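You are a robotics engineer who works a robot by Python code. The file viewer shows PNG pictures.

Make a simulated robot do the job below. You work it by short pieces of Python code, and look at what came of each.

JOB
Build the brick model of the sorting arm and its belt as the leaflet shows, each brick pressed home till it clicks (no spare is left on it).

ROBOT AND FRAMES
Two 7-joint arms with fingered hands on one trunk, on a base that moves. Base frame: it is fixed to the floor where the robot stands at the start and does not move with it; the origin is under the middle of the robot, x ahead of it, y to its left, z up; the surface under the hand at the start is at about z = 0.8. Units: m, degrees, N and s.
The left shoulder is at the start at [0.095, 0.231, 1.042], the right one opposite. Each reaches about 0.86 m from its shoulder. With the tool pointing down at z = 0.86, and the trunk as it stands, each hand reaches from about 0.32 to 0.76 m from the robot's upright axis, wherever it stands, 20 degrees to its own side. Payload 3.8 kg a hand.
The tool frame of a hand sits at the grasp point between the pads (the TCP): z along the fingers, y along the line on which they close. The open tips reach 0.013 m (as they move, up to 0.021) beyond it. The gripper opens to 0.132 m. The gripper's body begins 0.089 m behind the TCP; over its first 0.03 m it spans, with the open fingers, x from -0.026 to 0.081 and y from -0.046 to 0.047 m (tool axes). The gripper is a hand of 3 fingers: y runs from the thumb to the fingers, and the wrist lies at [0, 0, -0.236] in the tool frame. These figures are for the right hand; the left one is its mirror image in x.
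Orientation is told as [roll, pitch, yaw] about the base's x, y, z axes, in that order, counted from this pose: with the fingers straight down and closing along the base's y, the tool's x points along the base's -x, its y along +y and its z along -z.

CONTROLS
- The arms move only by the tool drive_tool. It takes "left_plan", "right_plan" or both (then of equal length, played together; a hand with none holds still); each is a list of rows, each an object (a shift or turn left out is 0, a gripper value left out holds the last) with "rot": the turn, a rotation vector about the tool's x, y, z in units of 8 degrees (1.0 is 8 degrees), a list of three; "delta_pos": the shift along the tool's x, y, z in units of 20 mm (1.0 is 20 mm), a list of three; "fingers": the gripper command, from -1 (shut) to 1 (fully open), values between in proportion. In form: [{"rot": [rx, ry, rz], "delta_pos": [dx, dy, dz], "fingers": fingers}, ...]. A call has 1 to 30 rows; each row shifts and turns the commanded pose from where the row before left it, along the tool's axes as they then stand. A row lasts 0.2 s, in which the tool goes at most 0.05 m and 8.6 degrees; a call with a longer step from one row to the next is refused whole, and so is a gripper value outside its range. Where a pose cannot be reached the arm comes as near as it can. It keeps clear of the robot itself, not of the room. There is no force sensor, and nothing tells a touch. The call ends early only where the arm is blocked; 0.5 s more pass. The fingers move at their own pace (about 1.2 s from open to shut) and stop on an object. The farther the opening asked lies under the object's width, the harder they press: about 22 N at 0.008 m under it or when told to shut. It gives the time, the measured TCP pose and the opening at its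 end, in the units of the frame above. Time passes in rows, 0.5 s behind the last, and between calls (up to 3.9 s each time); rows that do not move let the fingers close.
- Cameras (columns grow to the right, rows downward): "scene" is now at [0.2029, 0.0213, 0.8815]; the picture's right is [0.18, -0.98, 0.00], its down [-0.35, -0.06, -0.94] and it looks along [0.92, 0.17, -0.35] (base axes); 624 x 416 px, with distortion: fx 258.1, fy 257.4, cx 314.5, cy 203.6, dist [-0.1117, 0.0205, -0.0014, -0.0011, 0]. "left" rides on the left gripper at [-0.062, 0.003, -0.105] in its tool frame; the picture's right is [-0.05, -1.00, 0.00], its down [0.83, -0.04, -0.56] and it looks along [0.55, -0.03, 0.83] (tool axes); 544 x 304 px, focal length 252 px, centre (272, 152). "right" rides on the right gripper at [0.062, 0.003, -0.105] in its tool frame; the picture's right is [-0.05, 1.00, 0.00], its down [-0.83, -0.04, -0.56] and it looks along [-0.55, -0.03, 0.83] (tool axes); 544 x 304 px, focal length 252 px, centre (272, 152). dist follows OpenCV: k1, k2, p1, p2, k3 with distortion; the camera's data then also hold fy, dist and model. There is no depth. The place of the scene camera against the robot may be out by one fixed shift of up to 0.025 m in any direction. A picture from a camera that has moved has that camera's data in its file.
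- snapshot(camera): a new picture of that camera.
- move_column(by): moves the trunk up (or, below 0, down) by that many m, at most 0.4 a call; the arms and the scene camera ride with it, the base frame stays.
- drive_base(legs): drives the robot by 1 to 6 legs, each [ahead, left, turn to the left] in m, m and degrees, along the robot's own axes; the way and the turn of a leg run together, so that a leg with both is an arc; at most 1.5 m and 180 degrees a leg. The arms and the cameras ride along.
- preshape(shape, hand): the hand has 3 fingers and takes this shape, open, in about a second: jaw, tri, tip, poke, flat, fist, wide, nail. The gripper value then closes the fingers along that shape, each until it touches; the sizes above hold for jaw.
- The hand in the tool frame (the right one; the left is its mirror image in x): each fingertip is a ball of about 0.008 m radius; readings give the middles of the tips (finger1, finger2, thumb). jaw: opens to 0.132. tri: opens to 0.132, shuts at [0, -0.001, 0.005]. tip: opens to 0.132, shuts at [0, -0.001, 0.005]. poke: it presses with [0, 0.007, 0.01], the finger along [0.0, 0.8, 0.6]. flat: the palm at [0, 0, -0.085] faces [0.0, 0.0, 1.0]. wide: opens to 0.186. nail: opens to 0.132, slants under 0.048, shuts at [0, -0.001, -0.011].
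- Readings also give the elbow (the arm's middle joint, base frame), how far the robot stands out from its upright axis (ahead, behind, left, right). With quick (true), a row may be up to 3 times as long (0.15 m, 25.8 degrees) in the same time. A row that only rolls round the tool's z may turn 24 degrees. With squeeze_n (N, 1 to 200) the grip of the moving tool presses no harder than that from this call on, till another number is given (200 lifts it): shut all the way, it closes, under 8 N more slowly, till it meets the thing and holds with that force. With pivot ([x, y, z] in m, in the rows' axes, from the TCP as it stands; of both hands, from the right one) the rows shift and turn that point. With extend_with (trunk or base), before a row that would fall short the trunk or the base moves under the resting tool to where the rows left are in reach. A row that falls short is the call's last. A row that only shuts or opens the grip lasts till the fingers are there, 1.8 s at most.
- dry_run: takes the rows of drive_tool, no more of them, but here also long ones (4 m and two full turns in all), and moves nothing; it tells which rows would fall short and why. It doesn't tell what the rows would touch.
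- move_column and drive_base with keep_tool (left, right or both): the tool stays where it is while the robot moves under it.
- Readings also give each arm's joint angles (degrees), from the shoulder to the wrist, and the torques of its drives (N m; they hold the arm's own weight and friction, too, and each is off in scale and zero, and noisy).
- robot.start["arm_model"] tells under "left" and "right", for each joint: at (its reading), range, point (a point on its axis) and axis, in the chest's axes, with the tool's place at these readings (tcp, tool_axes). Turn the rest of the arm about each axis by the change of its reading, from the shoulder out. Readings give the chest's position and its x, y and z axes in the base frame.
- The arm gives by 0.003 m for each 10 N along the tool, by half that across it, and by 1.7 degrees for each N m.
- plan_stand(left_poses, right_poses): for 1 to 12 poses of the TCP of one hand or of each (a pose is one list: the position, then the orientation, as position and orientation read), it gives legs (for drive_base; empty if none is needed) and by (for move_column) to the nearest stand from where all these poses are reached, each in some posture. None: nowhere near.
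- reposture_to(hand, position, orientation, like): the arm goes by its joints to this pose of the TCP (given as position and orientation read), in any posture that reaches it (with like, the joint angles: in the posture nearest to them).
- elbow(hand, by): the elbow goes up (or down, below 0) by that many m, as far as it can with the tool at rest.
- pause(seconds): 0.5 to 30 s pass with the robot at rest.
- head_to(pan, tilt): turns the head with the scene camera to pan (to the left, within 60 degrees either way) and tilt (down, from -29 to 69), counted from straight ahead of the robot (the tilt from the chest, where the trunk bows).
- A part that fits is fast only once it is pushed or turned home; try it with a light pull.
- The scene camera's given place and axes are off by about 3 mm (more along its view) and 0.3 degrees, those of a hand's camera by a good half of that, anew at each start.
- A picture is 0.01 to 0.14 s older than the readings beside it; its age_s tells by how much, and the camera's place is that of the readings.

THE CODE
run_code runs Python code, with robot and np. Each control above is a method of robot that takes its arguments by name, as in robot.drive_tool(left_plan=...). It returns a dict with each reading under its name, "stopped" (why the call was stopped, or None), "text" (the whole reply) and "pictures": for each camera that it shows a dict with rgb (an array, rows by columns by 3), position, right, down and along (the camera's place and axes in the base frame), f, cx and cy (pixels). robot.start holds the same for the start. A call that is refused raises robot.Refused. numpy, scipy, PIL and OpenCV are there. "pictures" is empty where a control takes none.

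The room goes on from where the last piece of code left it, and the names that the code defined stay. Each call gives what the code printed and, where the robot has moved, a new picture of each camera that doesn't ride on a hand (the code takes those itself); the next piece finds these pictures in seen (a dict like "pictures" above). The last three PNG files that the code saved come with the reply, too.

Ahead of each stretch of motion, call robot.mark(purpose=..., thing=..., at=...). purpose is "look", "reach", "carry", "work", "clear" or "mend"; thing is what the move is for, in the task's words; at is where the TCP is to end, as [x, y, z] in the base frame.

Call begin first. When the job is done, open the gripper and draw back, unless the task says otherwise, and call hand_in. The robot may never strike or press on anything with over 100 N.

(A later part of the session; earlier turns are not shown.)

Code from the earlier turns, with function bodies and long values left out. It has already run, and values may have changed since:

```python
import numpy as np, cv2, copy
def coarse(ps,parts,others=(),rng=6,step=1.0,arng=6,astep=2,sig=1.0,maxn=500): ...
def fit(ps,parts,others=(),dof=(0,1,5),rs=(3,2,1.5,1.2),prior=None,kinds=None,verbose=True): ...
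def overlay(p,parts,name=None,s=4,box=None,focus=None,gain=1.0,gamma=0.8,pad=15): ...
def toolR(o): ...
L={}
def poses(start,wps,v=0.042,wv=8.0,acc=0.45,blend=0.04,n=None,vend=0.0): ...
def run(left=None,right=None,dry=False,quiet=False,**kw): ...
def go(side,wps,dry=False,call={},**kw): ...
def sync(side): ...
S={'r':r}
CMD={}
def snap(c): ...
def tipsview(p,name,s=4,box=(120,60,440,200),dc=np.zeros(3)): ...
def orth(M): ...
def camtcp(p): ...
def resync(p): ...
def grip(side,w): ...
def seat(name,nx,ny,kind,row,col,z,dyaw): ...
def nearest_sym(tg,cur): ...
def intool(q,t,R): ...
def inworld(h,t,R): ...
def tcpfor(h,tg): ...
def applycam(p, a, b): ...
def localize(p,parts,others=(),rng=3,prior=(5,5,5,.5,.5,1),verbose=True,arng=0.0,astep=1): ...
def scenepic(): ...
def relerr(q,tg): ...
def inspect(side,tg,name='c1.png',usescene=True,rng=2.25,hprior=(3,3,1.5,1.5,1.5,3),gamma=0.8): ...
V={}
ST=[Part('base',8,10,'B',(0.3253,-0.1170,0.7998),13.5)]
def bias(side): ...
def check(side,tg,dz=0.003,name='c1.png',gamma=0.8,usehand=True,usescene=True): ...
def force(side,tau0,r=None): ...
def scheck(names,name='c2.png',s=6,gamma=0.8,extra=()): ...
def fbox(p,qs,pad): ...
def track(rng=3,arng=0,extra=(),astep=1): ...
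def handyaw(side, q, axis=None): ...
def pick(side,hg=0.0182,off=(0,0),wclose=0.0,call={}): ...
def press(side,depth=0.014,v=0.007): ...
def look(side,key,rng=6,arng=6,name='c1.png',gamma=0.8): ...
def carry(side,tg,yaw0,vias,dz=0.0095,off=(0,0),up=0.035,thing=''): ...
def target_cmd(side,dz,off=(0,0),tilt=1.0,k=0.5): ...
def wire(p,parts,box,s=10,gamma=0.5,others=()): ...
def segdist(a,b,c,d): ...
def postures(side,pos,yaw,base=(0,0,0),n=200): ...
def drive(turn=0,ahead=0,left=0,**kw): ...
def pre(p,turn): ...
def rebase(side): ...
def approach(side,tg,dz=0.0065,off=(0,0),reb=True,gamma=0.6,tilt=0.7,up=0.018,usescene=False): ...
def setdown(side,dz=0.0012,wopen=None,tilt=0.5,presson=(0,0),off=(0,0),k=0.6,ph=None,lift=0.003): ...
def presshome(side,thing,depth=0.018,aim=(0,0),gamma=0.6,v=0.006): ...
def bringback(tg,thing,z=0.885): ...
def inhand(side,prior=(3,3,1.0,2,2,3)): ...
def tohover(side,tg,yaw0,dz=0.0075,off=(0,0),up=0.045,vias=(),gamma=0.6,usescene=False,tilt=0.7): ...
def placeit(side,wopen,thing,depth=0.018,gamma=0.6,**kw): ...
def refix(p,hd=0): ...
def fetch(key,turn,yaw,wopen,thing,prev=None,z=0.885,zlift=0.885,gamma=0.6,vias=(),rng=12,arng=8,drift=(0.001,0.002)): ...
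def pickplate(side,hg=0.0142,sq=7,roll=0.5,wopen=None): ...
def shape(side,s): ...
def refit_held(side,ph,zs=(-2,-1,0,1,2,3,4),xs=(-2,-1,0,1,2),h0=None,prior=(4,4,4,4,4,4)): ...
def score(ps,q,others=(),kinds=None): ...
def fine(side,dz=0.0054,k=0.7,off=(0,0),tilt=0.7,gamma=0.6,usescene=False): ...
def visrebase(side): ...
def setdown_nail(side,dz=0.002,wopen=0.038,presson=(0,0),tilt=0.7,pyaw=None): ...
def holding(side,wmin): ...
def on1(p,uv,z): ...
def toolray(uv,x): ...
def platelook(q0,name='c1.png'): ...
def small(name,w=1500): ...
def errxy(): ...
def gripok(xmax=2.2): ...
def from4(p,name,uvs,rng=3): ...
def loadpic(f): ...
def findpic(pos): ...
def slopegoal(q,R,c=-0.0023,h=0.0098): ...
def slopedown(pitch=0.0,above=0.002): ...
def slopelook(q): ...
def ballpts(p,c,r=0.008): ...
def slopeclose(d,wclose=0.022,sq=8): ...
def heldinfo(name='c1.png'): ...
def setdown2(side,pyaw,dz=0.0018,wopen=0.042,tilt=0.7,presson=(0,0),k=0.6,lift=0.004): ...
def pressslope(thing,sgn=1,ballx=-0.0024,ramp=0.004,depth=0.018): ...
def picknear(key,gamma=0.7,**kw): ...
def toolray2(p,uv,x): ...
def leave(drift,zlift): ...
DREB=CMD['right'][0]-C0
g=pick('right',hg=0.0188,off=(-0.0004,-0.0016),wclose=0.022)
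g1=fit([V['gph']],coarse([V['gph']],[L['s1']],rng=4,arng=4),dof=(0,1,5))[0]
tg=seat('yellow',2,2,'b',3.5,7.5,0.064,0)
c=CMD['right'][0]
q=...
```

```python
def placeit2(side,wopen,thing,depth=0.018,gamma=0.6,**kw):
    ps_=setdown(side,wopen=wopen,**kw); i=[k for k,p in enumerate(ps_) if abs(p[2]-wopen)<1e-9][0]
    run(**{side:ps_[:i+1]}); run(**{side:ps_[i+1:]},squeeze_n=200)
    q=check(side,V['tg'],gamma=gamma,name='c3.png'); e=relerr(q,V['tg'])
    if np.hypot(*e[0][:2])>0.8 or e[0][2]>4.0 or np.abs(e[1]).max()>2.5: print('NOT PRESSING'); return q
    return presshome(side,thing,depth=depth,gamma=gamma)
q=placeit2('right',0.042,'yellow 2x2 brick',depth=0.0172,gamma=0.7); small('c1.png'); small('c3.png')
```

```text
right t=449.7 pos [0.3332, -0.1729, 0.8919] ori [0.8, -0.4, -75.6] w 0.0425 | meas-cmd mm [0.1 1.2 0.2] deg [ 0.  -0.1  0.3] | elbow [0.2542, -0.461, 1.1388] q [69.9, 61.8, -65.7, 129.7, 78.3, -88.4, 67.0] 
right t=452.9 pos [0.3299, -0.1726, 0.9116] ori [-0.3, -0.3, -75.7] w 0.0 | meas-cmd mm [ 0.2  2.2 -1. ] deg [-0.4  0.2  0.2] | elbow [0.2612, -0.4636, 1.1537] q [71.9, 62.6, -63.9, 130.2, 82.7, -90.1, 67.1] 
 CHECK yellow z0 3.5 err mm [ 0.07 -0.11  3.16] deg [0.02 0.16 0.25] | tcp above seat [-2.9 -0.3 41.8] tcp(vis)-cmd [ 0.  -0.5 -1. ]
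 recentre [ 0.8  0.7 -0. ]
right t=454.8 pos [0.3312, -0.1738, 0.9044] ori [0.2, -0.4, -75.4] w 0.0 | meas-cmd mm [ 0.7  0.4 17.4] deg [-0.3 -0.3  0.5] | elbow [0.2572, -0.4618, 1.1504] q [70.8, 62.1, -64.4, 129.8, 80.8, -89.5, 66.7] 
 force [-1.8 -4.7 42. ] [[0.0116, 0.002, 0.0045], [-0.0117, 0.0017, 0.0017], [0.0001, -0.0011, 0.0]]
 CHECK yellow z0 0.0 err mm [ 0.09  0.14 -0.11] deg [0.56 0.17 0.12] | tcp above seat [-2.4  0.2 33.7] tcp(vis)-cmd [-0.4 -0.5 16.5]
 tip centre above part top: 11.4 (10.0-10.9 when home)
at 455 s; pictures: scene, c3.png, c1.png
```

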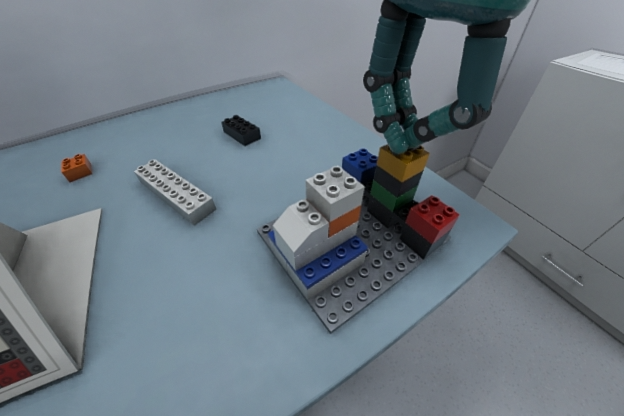

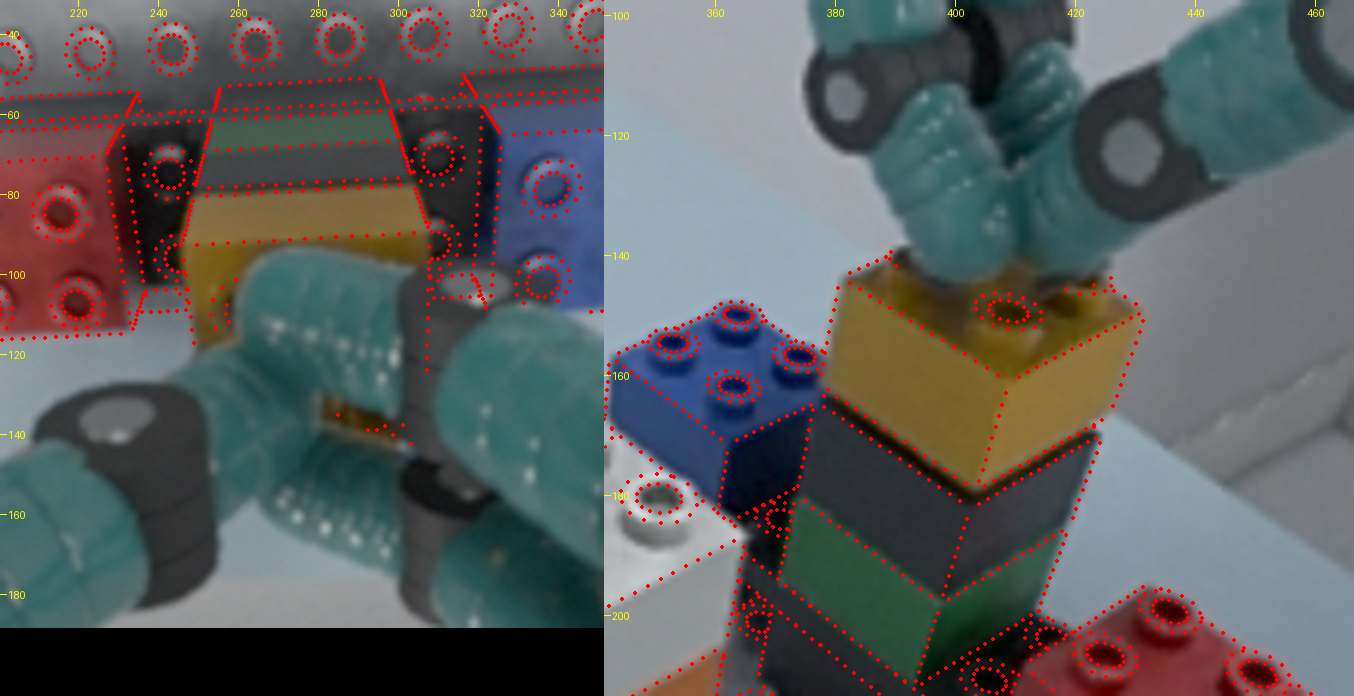

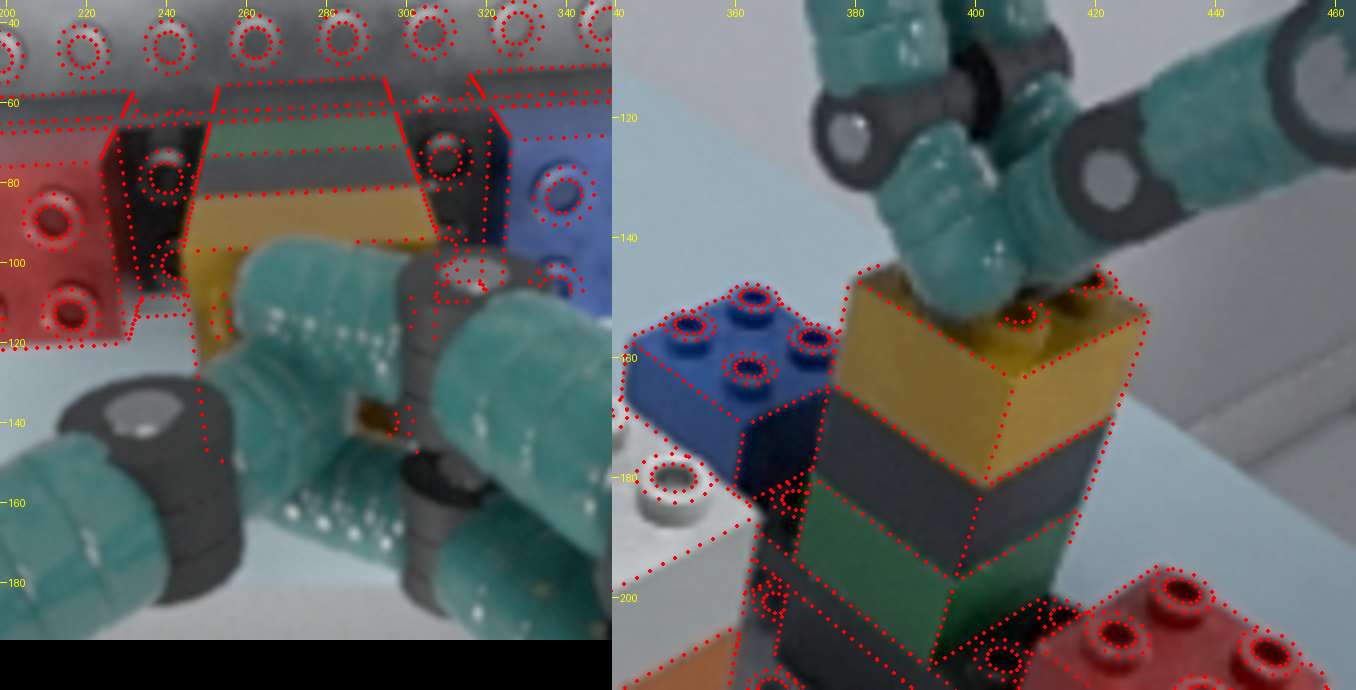

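```python
ST.append(V['tg'])
q=fetch('w28',S['r']['robot x, y, heading'][2],33,0.05,'white 2x8 brick',None,z=0.885,zlift=0.93,drift=(0.0005,0.0),vias=[([0.41,-0.05,0.93],None,None)],gamma=0.8)
scheck(['yellow'],gamma=0.7,s=8); small('c2.png')
```

```text
right t=458.8 pos [0.4542, 0.0487, 0.8835] ori [-0.2, 0.5, 33.1] w 0.0487 | meas-cmd mm [ 1.   1.1 -1.5] deg [-0.4  0.3  0.1] | elbow [0.3463, -0.2293, 1.1423] q [88.5, 19.8, -73.3, 77.8, 81.4, -87.5, -48.7] 
 plate now base t=[ 0.3208 -0.1278  0.7998] yaw=14.16 tilt=[0. 0.] moved [ 0.1 -0.1  0. ] 0.02
 fit w28 t=[0.4595 0.0501 0.7998] yaw=32.92 tilt=[0. 0.] n=643/692 rms=0.33 sd [0.04 0.04 0.05]
 tcp(cam)-cmd [ 0.4  2.  -0.3] free z 0.8019 part in tool [-6.6 -1.3 85.2]
 loc scene shift mm [ 0.01 -0.13 -0.1 ] deg [-0.13  0.06 -0.05]
 SEAT yellow dz -0.04 mm | with tilt dz -0.10 [ 0.27 -0.07]
at 459 s; pictures: scene, c1.png, c2.png
```

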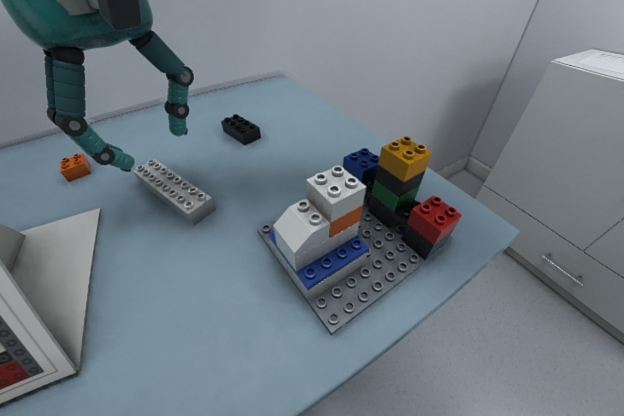

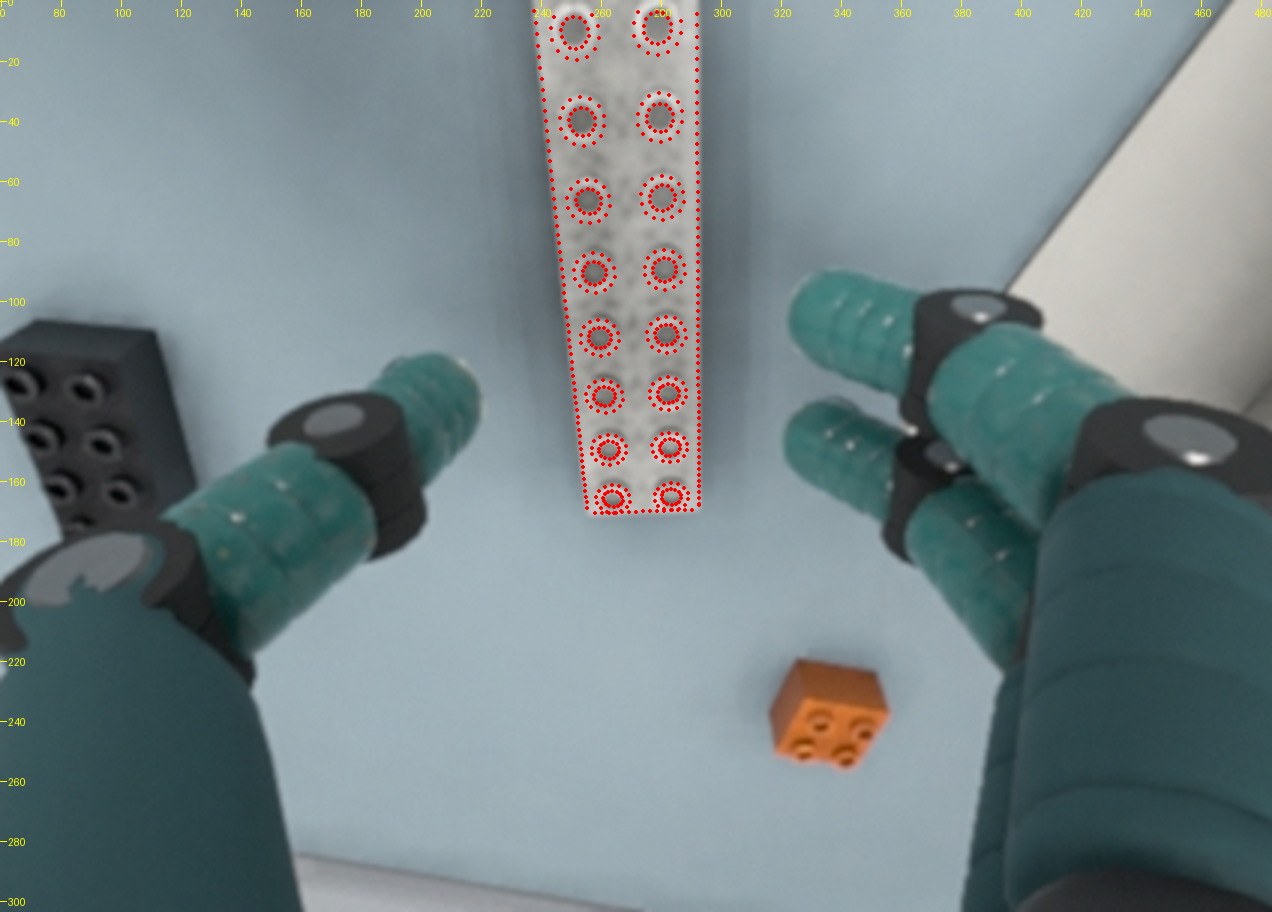

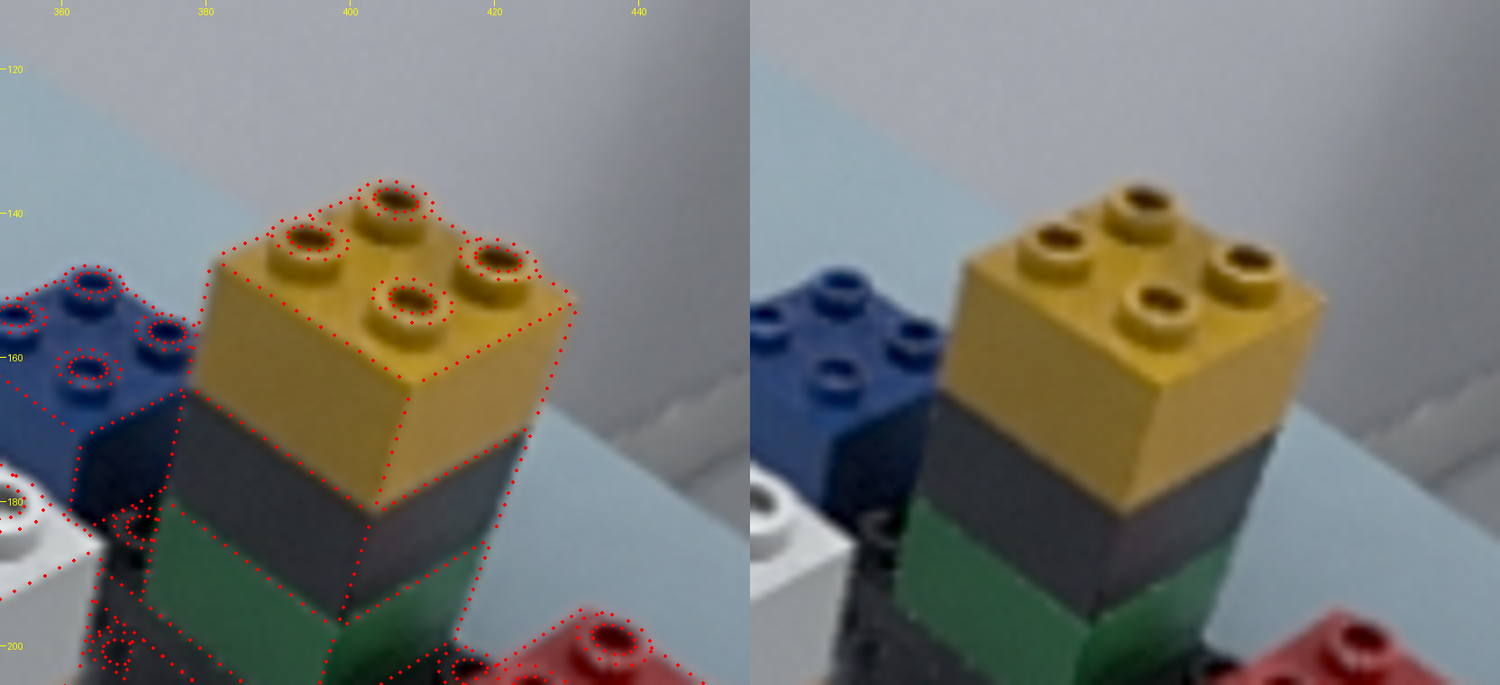

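```python
g=picknear('w28',0.8,hg=0.0175,wclose=0.021); gripok(4)
tg=seat('w28',8,2,'b',3.5,4.5,0.0832,90); robot.mark(purpose="carry", thing="white 2x8 brick", at=[float(x) for x in tg.t+[0,0,0.02]])
c=CMD['right'][0]
q=tohover('right',tg,104,dz=0.007,up=0.032,vias=[([c[0],c[1]-0.004,0.87],33,None),([0.425,-0.01,0.938],None,None)],usescene=True,gamma=0.8,tilt=0.9); holding('right',0.026); small('c1.png')
```

```text
rebase [ 0.6  1.7 -0.8]
 fit w28 t=[0.4596 0.0508 0.7998] yaw=32.91 tilt=[0. 0.] n=660/689 rms=0.29 sd [0.04 0.04 0.05]
 tcp(cam)-cmd [-0.2  0.4  0.5] free z 0.8013 part in tool [-5.6 -1.8 84.4]
right t=461.4 pos [0.4587, 0.0496, 0.8182] ori [0.1, 0.4, 33.1] w 0.0286 | meas-cmd mm [-0.9 -1.2  0.9] deg [-0.1  0.4  0.2] | elbow [0.342, -0.2218, 1.1058] q [84.0, 16.4, -77.5, 71.6, 77.8, -81.3, -51.6] 
 tips [[0.012, 0.0211, 0.0049], [-0.0119, 0.0205, 0.0047], [-0.0002, -0.0218, 0.0027]]
 fit w28 t=[0.4586 0.0503 0.8013] yaw=33.65 tilt=[-0.48  0.74] n=625/651 rms=0.27 sd [0.09 0.08 0.11 0.19 0.15 0.03]
 held [-0.66 -1.11 15.79] [0.43 0.91]
 in hand [-0.66 -1.18 15.78] tilt [0.44 1.13]
right t=465.0 pos [0.321, -0.1264, 0.9126] ori [1.1, 0.5, 103.6] w 0.0286 | meas-cmd mm [0.8 2.1 0.4] deg [-0.1  0.1  0.1] | elbow [0.2952, -0.4211, 1.1648] q [80.2, 55.1, -71.4, 128.9, 84.2, -88.2, -103.8] 
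 loc right shift mm [ 2.87 -1.52  1.26] deg [-0.09  0.06  0.11]
 hand only: err v,w,z mm [-1.69  4.08  6.28] deg [-0.04 -0.01 -0.06]
 loc scene shift mm [-0.08 -0.16 -0.15] deg [-0.06  0.21 -0.06]
 fit w28 t=[ 0.3182 -0.1245  0.8955] yaw=104.14 tilt=[-0.14  0.15] n=1212/1321 rms=0.26 sd [0.06 0.04 0.03 0.06 0.16 0.03]
 both     : err v,w,z mm [-1.71  3.84  6.51] deg [-0.18 -0.1  -0.02]
 in hand [-0.48 -1.24 15.58] change [ 0.18 -0.06 -0.2 ] [ 0.06  0.13 -0.02]
 tcp(vis)-cmd [-2.89  3.49 -1.09] [-0.1   0.05 -0.04]
at 465 s; pictures: scene, c3.png, c1.png
```

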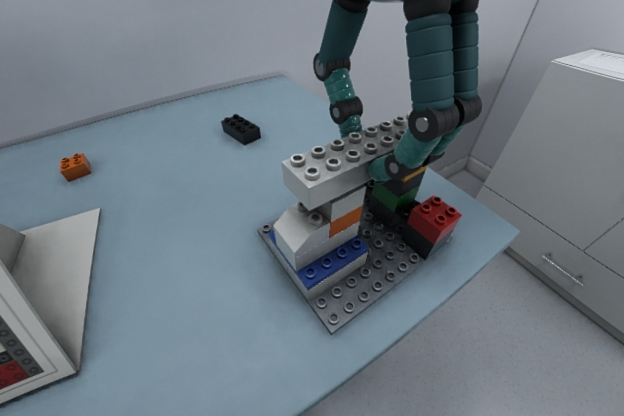

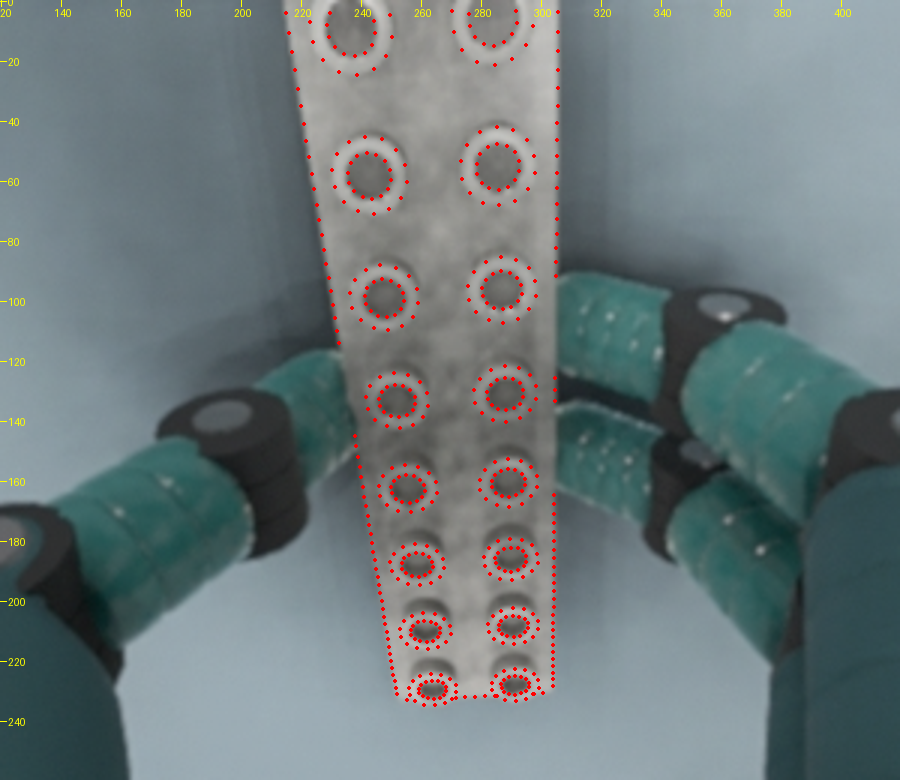

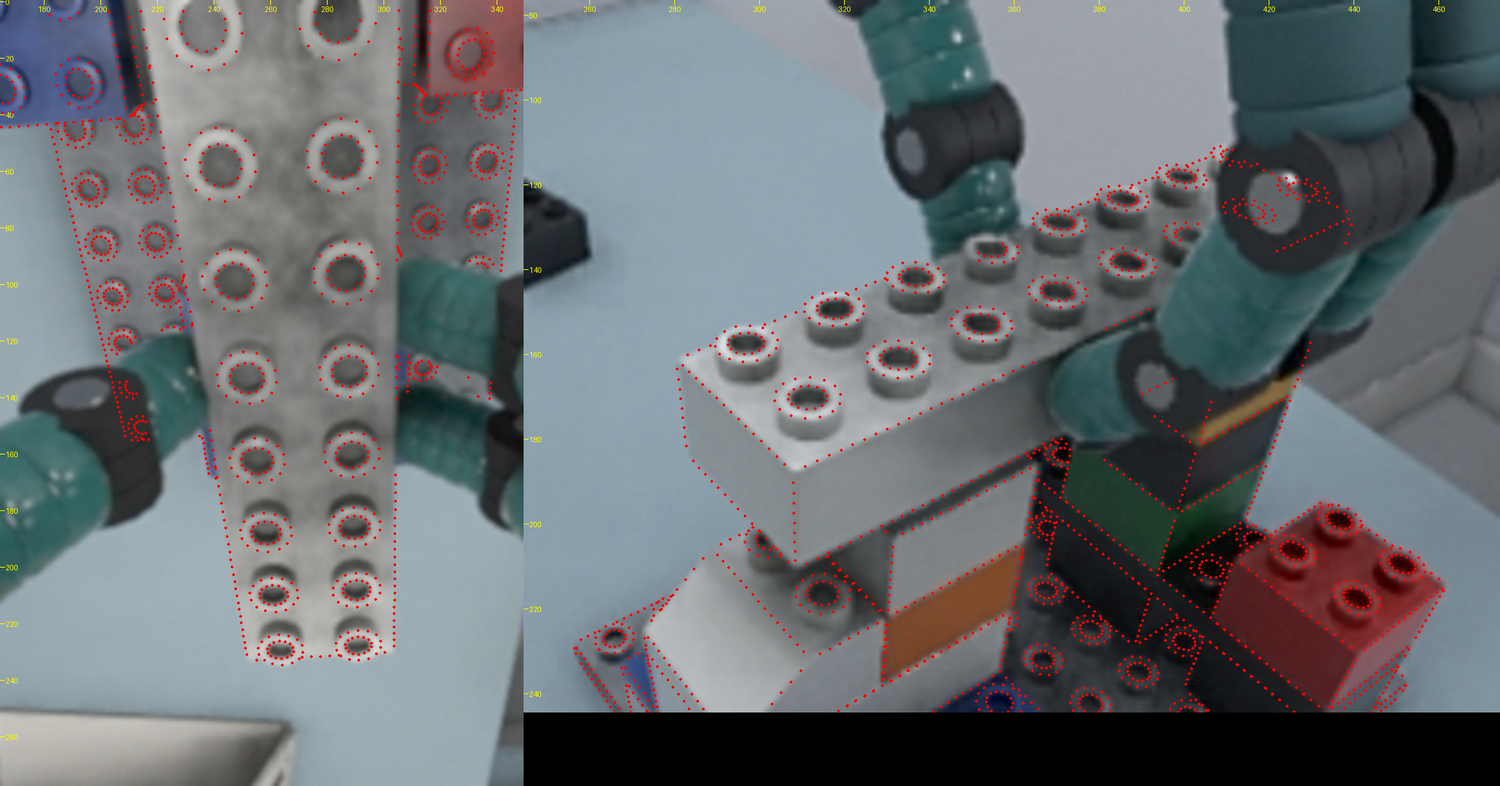

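```python
q=fine('right',dz=0.0056,k=0.9,usescene=True,gamma=0.8); small('c1.png')
```

```text
right t=465.9 pos [0.3225, -0.1291, 0.9105] ori [1.1, 0.5, 103.6] w 0.0286 | meas-cmd mm [-0.1  2.4 -0.7] deg [-0.2 -0.   0.1] | elbow [0.2907, -0.4225, 1.1661] q [79.9, 55.7, -71.4, 128.7, 84.0, -88.0, -104.7] 
 loc right shift mm [ 0.76 -1.02 -1.65] deg [0.11 0.1  0.12]
 hand only: err v,w,z mm [ 2.44 -0.29  6.98] deg [-0.27 -0.03 -0.06]
 loc scene shift mm [-0.05 -0.17 -0.16] deg [-0.06  0.19 -0.07]
 fit w28 t=[ 0.3232 -0.1274  0.8959] yaw=104.08 tilt=[-0.02  0.23] n=955/1328 rms=0.32 sd [0.08 0.05 0.06 0.08 0.21 0.03]
 both     : err v,w,z mm [ 2.43 -0.19  6.87] deg [-0.23  0.03 -0.07]
 in hand [-0.8  -1.24 15.91] change [-0.33 -0.    0.32] [-0.18 -0.17  0.04]
 tcp(vis)-cmd [-0.2   3.32  0.57] [-0.41 -0.15 -0.07]
at 466 s; pictures: scene, c1.png
```

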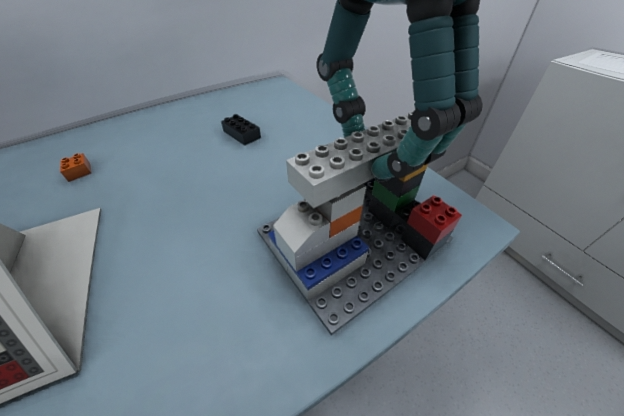

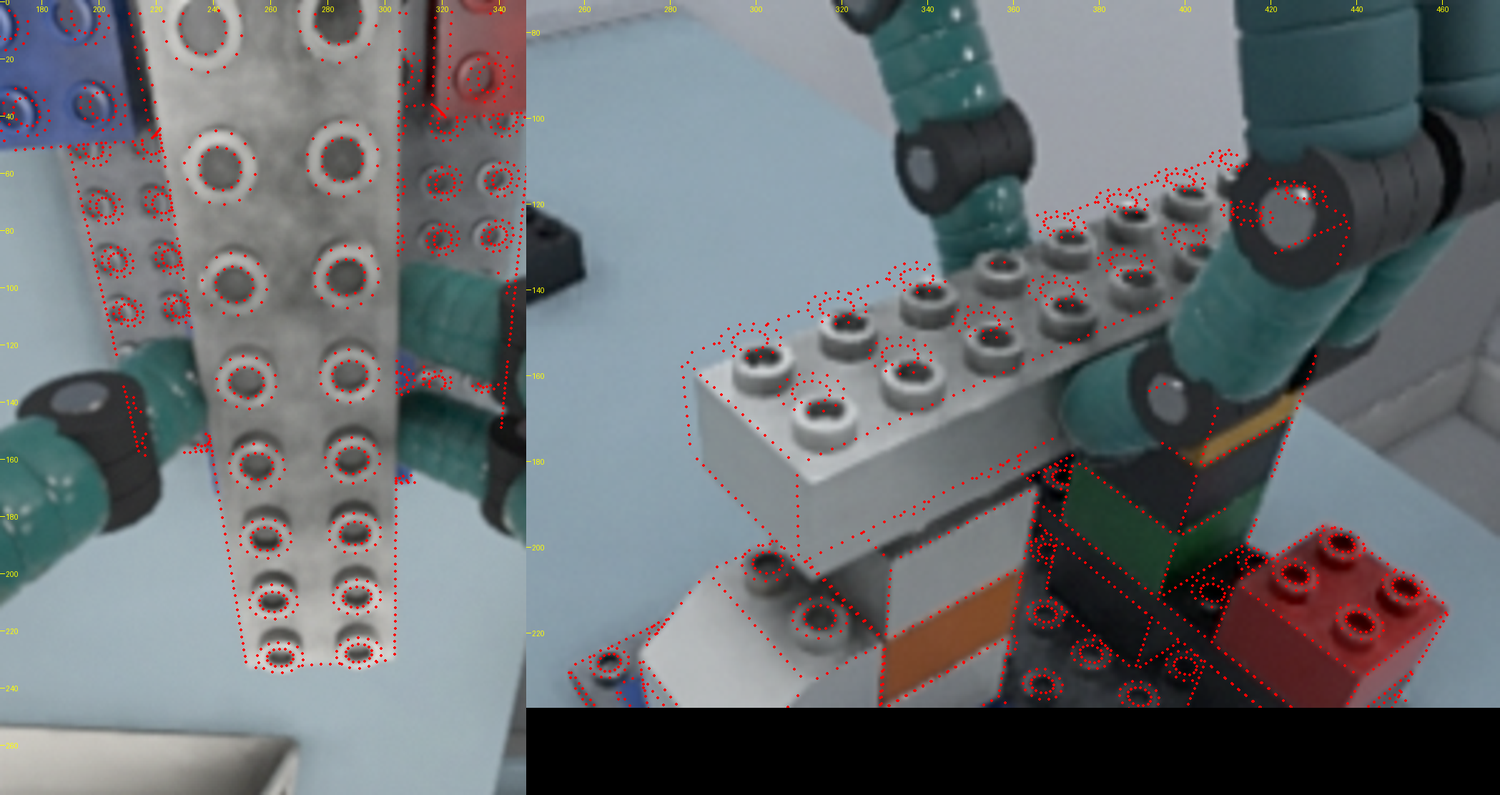

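```python
q=inspect('right',V['tg'],usescene=True,rng=4.5,hprior=(3,3,0.7,1,1,3),gamma=0.8); small('c1.png')
qs=fit([V['b']],coarse([V['b']],[q],ST,rng=3,step=0.75,arng=1,astep=0.5),ST,dof=(0,1,2,5),rs=(2.5,1.5,1.2))[0]; print('scene only',[np.round(x,2) for x in relerr(qs,V['tg'])])
```

```text
loc right shift mm [ 3.69 -0.89  0.16] deg [-0.15  0.04  0.11]
 hand only: err v,w,z mm [-0.43 -0.08  5.1 ] deg [ 0.04 -0.02 -0.05]
 loc scene shift mm [-0.06 -0.17 -0.15] deg [-0.06  0.19 -0.07]
 fit w28 t=[ 0.3204 -0.1282  0.8943] yaw=104.14 tilt=[-0.01  0.1 ] n=1223/1317 rms=0.26 sd [0.06 0.04 0.04 0.07 0.16 0.03]
 both     : err v,w,z mm [-0.48 -0.3   5.33] deg [-0.1   0.01 -0.02]
 in hand [-0.54 -1.2  15.63] change [ 0.27  0.04 -0.28] [ 0.02  0.14 -0.04]
 tcp(vis)-cmd [-3.    2.7  -1.25] [-0.15 -0.09 -0.06]
 fit w28 t=[ 0.3205 -0.1284  0.8942] yaw=104.07 tilt=[-0.01  0.1 ] n=588/674 rms=0.24 sd [0.16 0.09 0.13 0.09]
scene only [array([-0.44, -0.53,  5.17]), array([-0.1 ,  0.01, -0.08])]
at 466 s; pictures: c1.png
```

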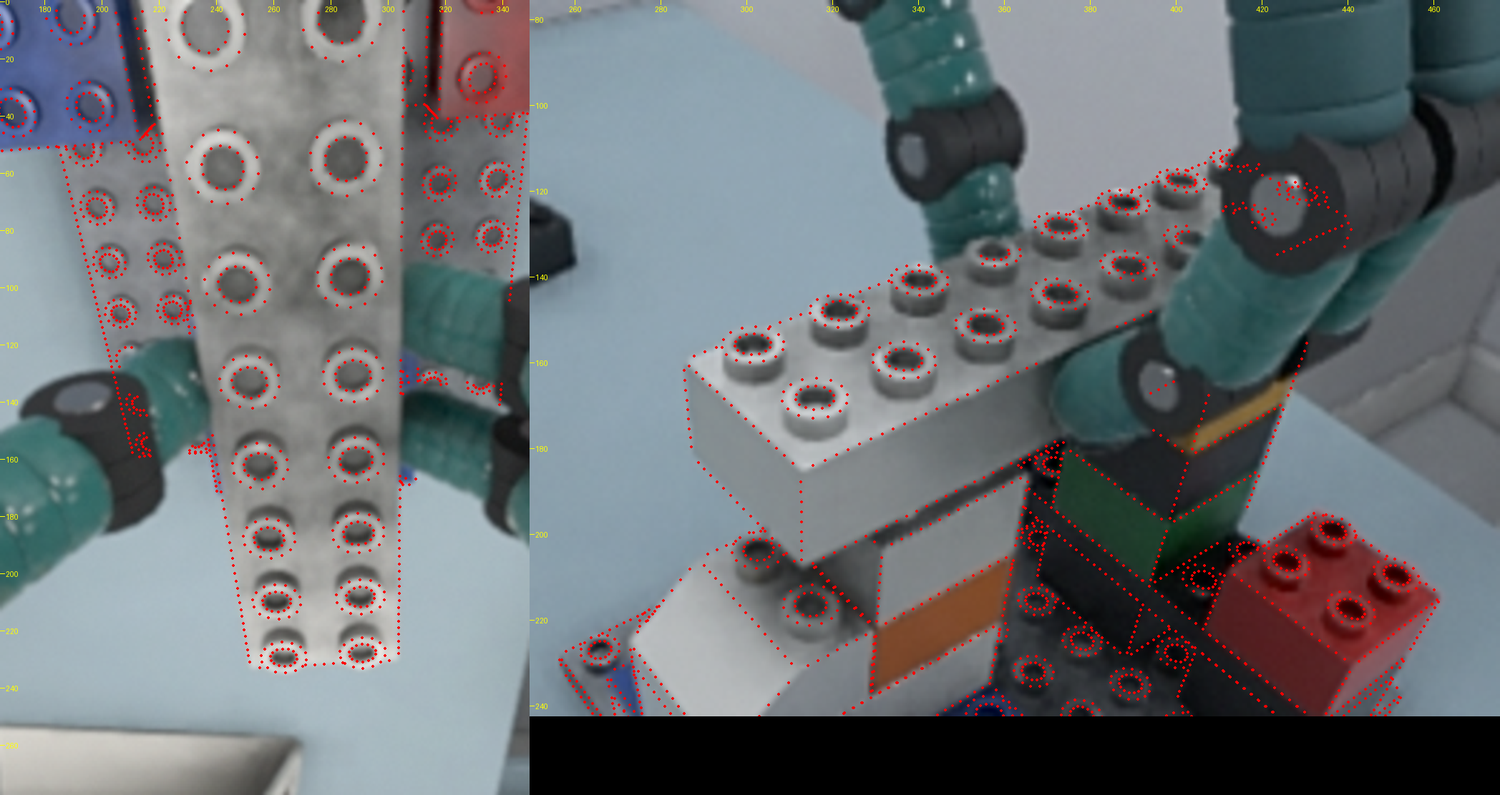

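```python
_localize0=localize
def localize(p,parts,others=(),rng=3,**kw): return _localize0(p,parts,others,rng=(max(rng,4.5) if p.get('cam')=='right' else rng),**kw)
visrebase('right'); run(right=setdown('right',wopen=0.042,presson=(0,-0.008)))
q=check('right',V['tg'],gamma=0.8,name='c3.png'); e=relerr(q,V['tg']); small('c3.png')
if np.hypot(*e[0][:2])<0.8 and e[0][2]<4.0 and np.abs(e[1]).max()<1.5:
    q=presshome('right','white 2x8 brick',depth=0.0165,aim=(0,-0.008),gamma=0.8); small('c1.png')
```

```text
right t=471.5 pos [0.3265, -0.1357, 0.9326] ori [0.2, 0.1, 103.5] w 0.0001 | meas-cmd mm [ 2.2 -0.6  0.8] deg [-0.1  0.2 -0. ] | elbow [0.2871, -0.4321, 1.1787] q [81.3, 58.2, -69.0, 129.7, 86.8, -88.6, -105.8] 
 CHECK w28 z0 3.5 err mm [-0.04 -0.11  3.4 ] deg [-0.21  0.12  0.02] | tcp above seat [ 1.1 -7.8 42.6] tcp(vis)-cmd [-0.6 -0.  -0.2]
 recentre [-0.  -0.1 -0. ]
right t=473.4 pos [0.3267, -0.1366, 0.921] ori [-0.1, 0.5, 103.5] w 0.0001 | meas-cmd mm [ 2.5 -1.4 15.5] deg [-0.5 -0.2 -0. ] | elbow [0.2864, -0.432, 1.17] q [80.0, 57.4, -70.0, 129.3, 84.5, -88.1, -105.7] 
 force [-4.6 -5.4 38.9] [[0.013, -0.0013, 0.0022], [-0.0116, 0.0015, 0.002], [0.0002, 0.0002, 0.0002]]
 CHECK w28 z0 0.0 err mm [ 0.05 -0.07  0.09] deg [-0.18  0.02  0.04] | tcp above seat [-0.4 -7.3 31.2] tcp(vis)-cmd [-2.1  0.3 14.7]
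 tip centre above part top: 9.9 (10.0-10.9 when home)
at 473 s; pictures: scene, c3.png, c1.png
```

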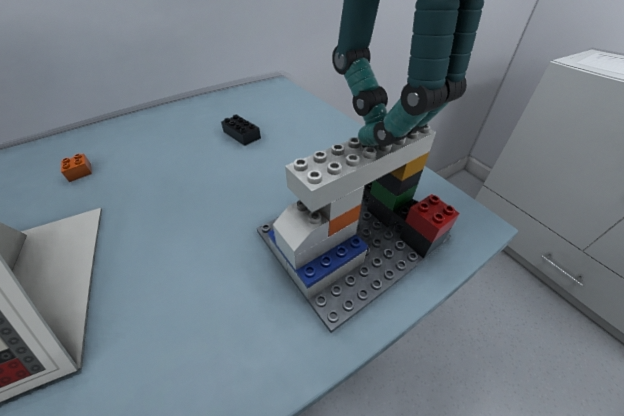

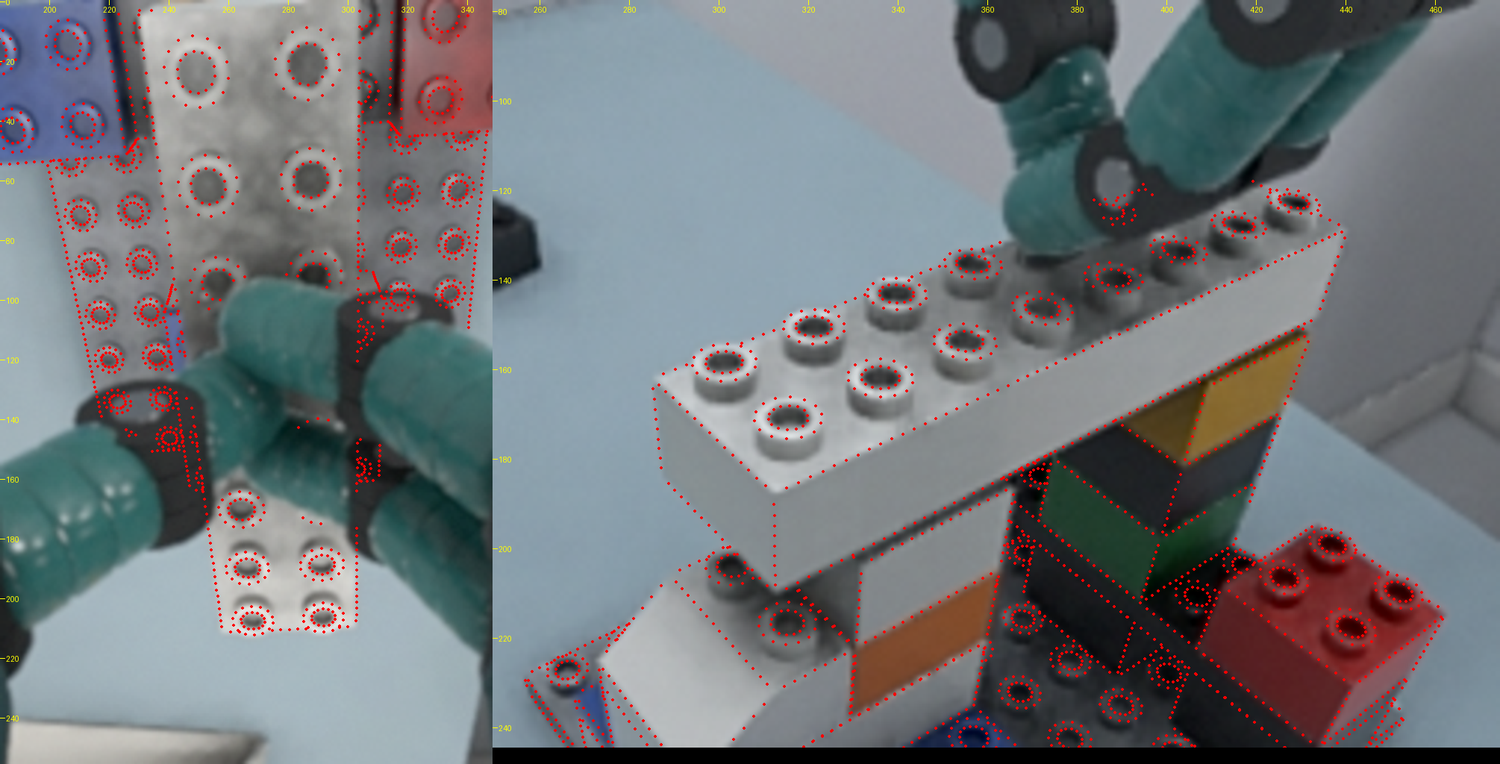

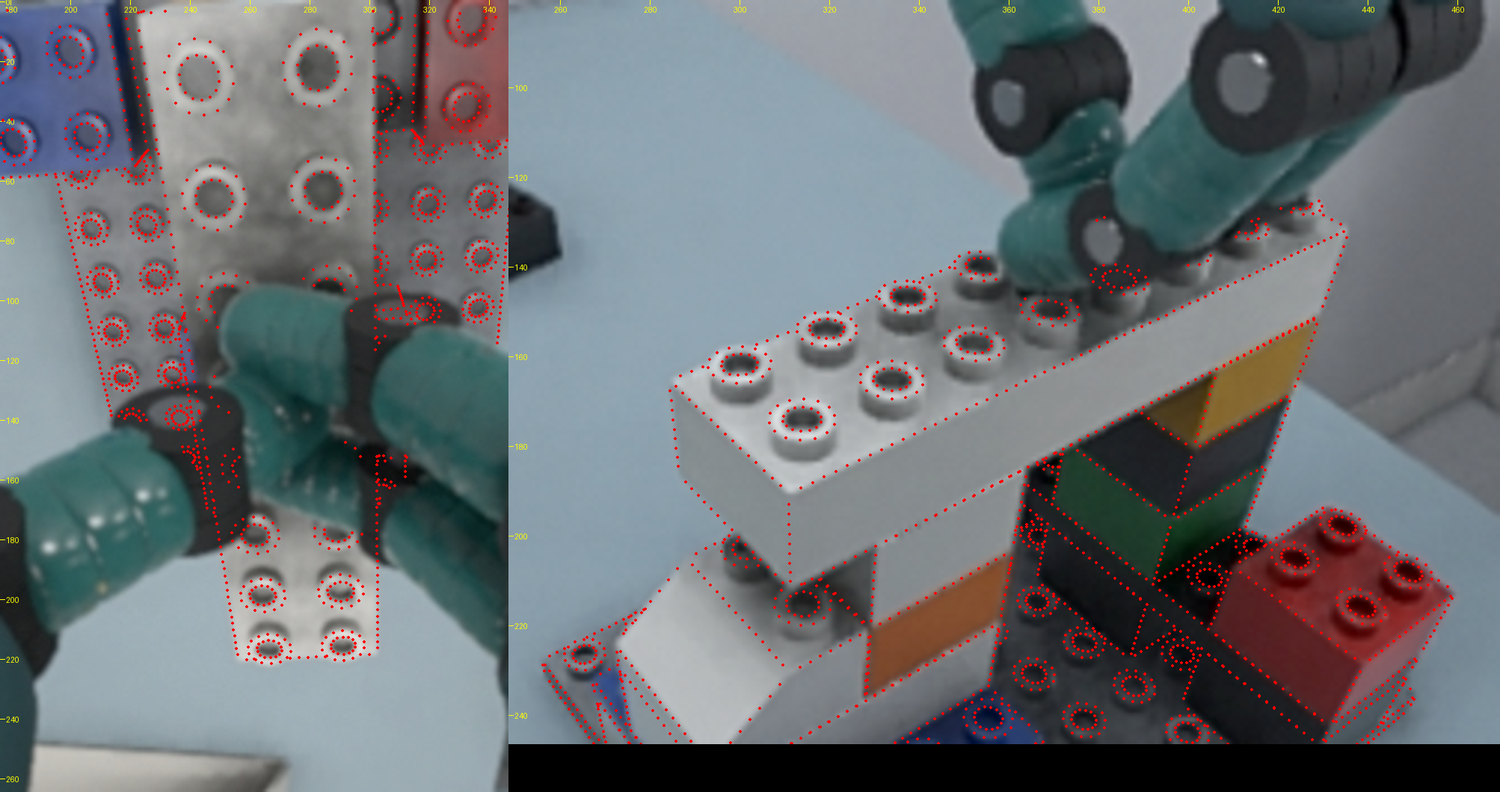

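```python
ST.append(V['tg'])
q0=L['s1']; Rs=toolR([0,0,q0.yaw]); P1=np.r_[q0.t[:2],0.862]
PS,w0=leave((0.001,-0.001),0.95)
PS+=poses(PS[-1],[w0,([0.30,0.02,0.945],100,None),([0.228,0.175,0.895],85,None),(P1,Rs,0.046)],blend=0.04,acc=0.7)
run(right=PS,dry=True)
run(right=PS+poses(PS[-1],[(np.r_[q0.t[:2],0.8115],None,None)]),dry=True)
e=PS[-1]
back=poses(e,[([0.225,0.18,0.885],-40,None),([0.245,0.11,0.92],-76,None),([0.30,0.0,0.96],None,None),([0.333,-0.174,0.96],None,None),([0.333,-0.174,0.925],None,None),([0.333,-0.174,0.945],14,None),([0.333,-0.174,0.925],None,None)])
run(right=PS[::2]+[e]+back[::2],dry=True)
```

```text
dry N=18: every row is in reach
right fingertips at the last pose, as now bent (base frame): [[0.207, 0.213, 0.859], [0.225, 0.229, 0.86], [0.216, 0.221, 0.862]]
dry N=22: every row is in reach
right fingertips at the last pose, as now bent (base frame): [[0.207, 0.213, 0.809], [0.225, 0.229, 0.81], [0.216, 0.221, 0.812]]
dry N=25: every row is in reach
right fingertips at the last pose, as now bent (base frame): [[0.324, -0.179, 0.923], [0.347, -0.171, 0.924], [0.336, -0.175, 0.926]]
at 473 s; pictures: scene
```

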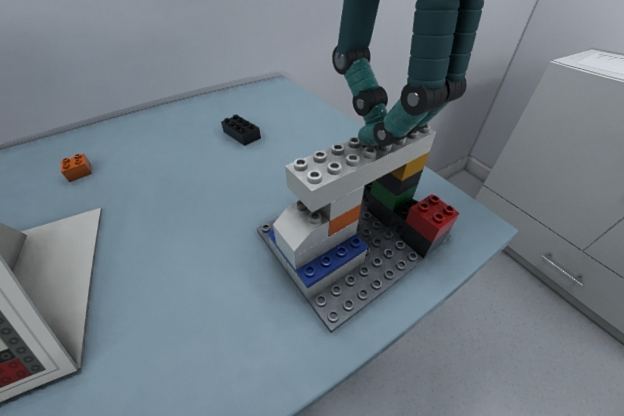

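```python
robot.mark(purpose="reach", thing="white slope brick", at=[float(q0.t[0]),float(q0.t[1]),0.813])
run(right=PS); track(); scheck(['w28'],gamma=0.9,s=6); small('c2.png')
C0=CMD['right'][0].copy(); rebase('right'); DREB=CMD['right'][0]-C0; q=look('right','s1',rng=8,arng=4,gamma=0.9)
```

```text
right t=477.4 pos [0.2158, 0.2212, 0.8617] ori [0.0, 0.2, 37.2] w 0.0457 | meas-cmd mm [ 2.8 -0.8 -0.3] deg [-0.1  0.2  0. ] | elbow [0.2904, -0.063, 1.1166] q [91.5, -10.9, -77.8, 82.5, 76.0, -88.6, -17.1] 
 plate now base t=[ 0.3218 -0.1281  0.7998] yaw=14.56 tilt=[0. 0.] moved [ 1.  -0.3  0. ] 0.4
 loc scene shift mm [-0.14 -0.13 -0.15] deg [-0.09  0.24 -0.11]
 SEAT w28 dz -0.07 mm | with tilt dz 0.07 [-0.07 -0.49]
 rebase [3.1 0.1 0.1]
 fit s1 t=[0.2138 0.2202 0.7998] yaw=37.51 tilt=[0. 0.] n=171/177 rms=0.20 sd [0.05 0.06 0.27]
 tcp(cam)-cmd [0.2 0.6 0.2] free z 0.8004 part in tool [ 2.9 -0.1 62.3]
at 477 s; pictures: scene, c2.png, c1.png
```

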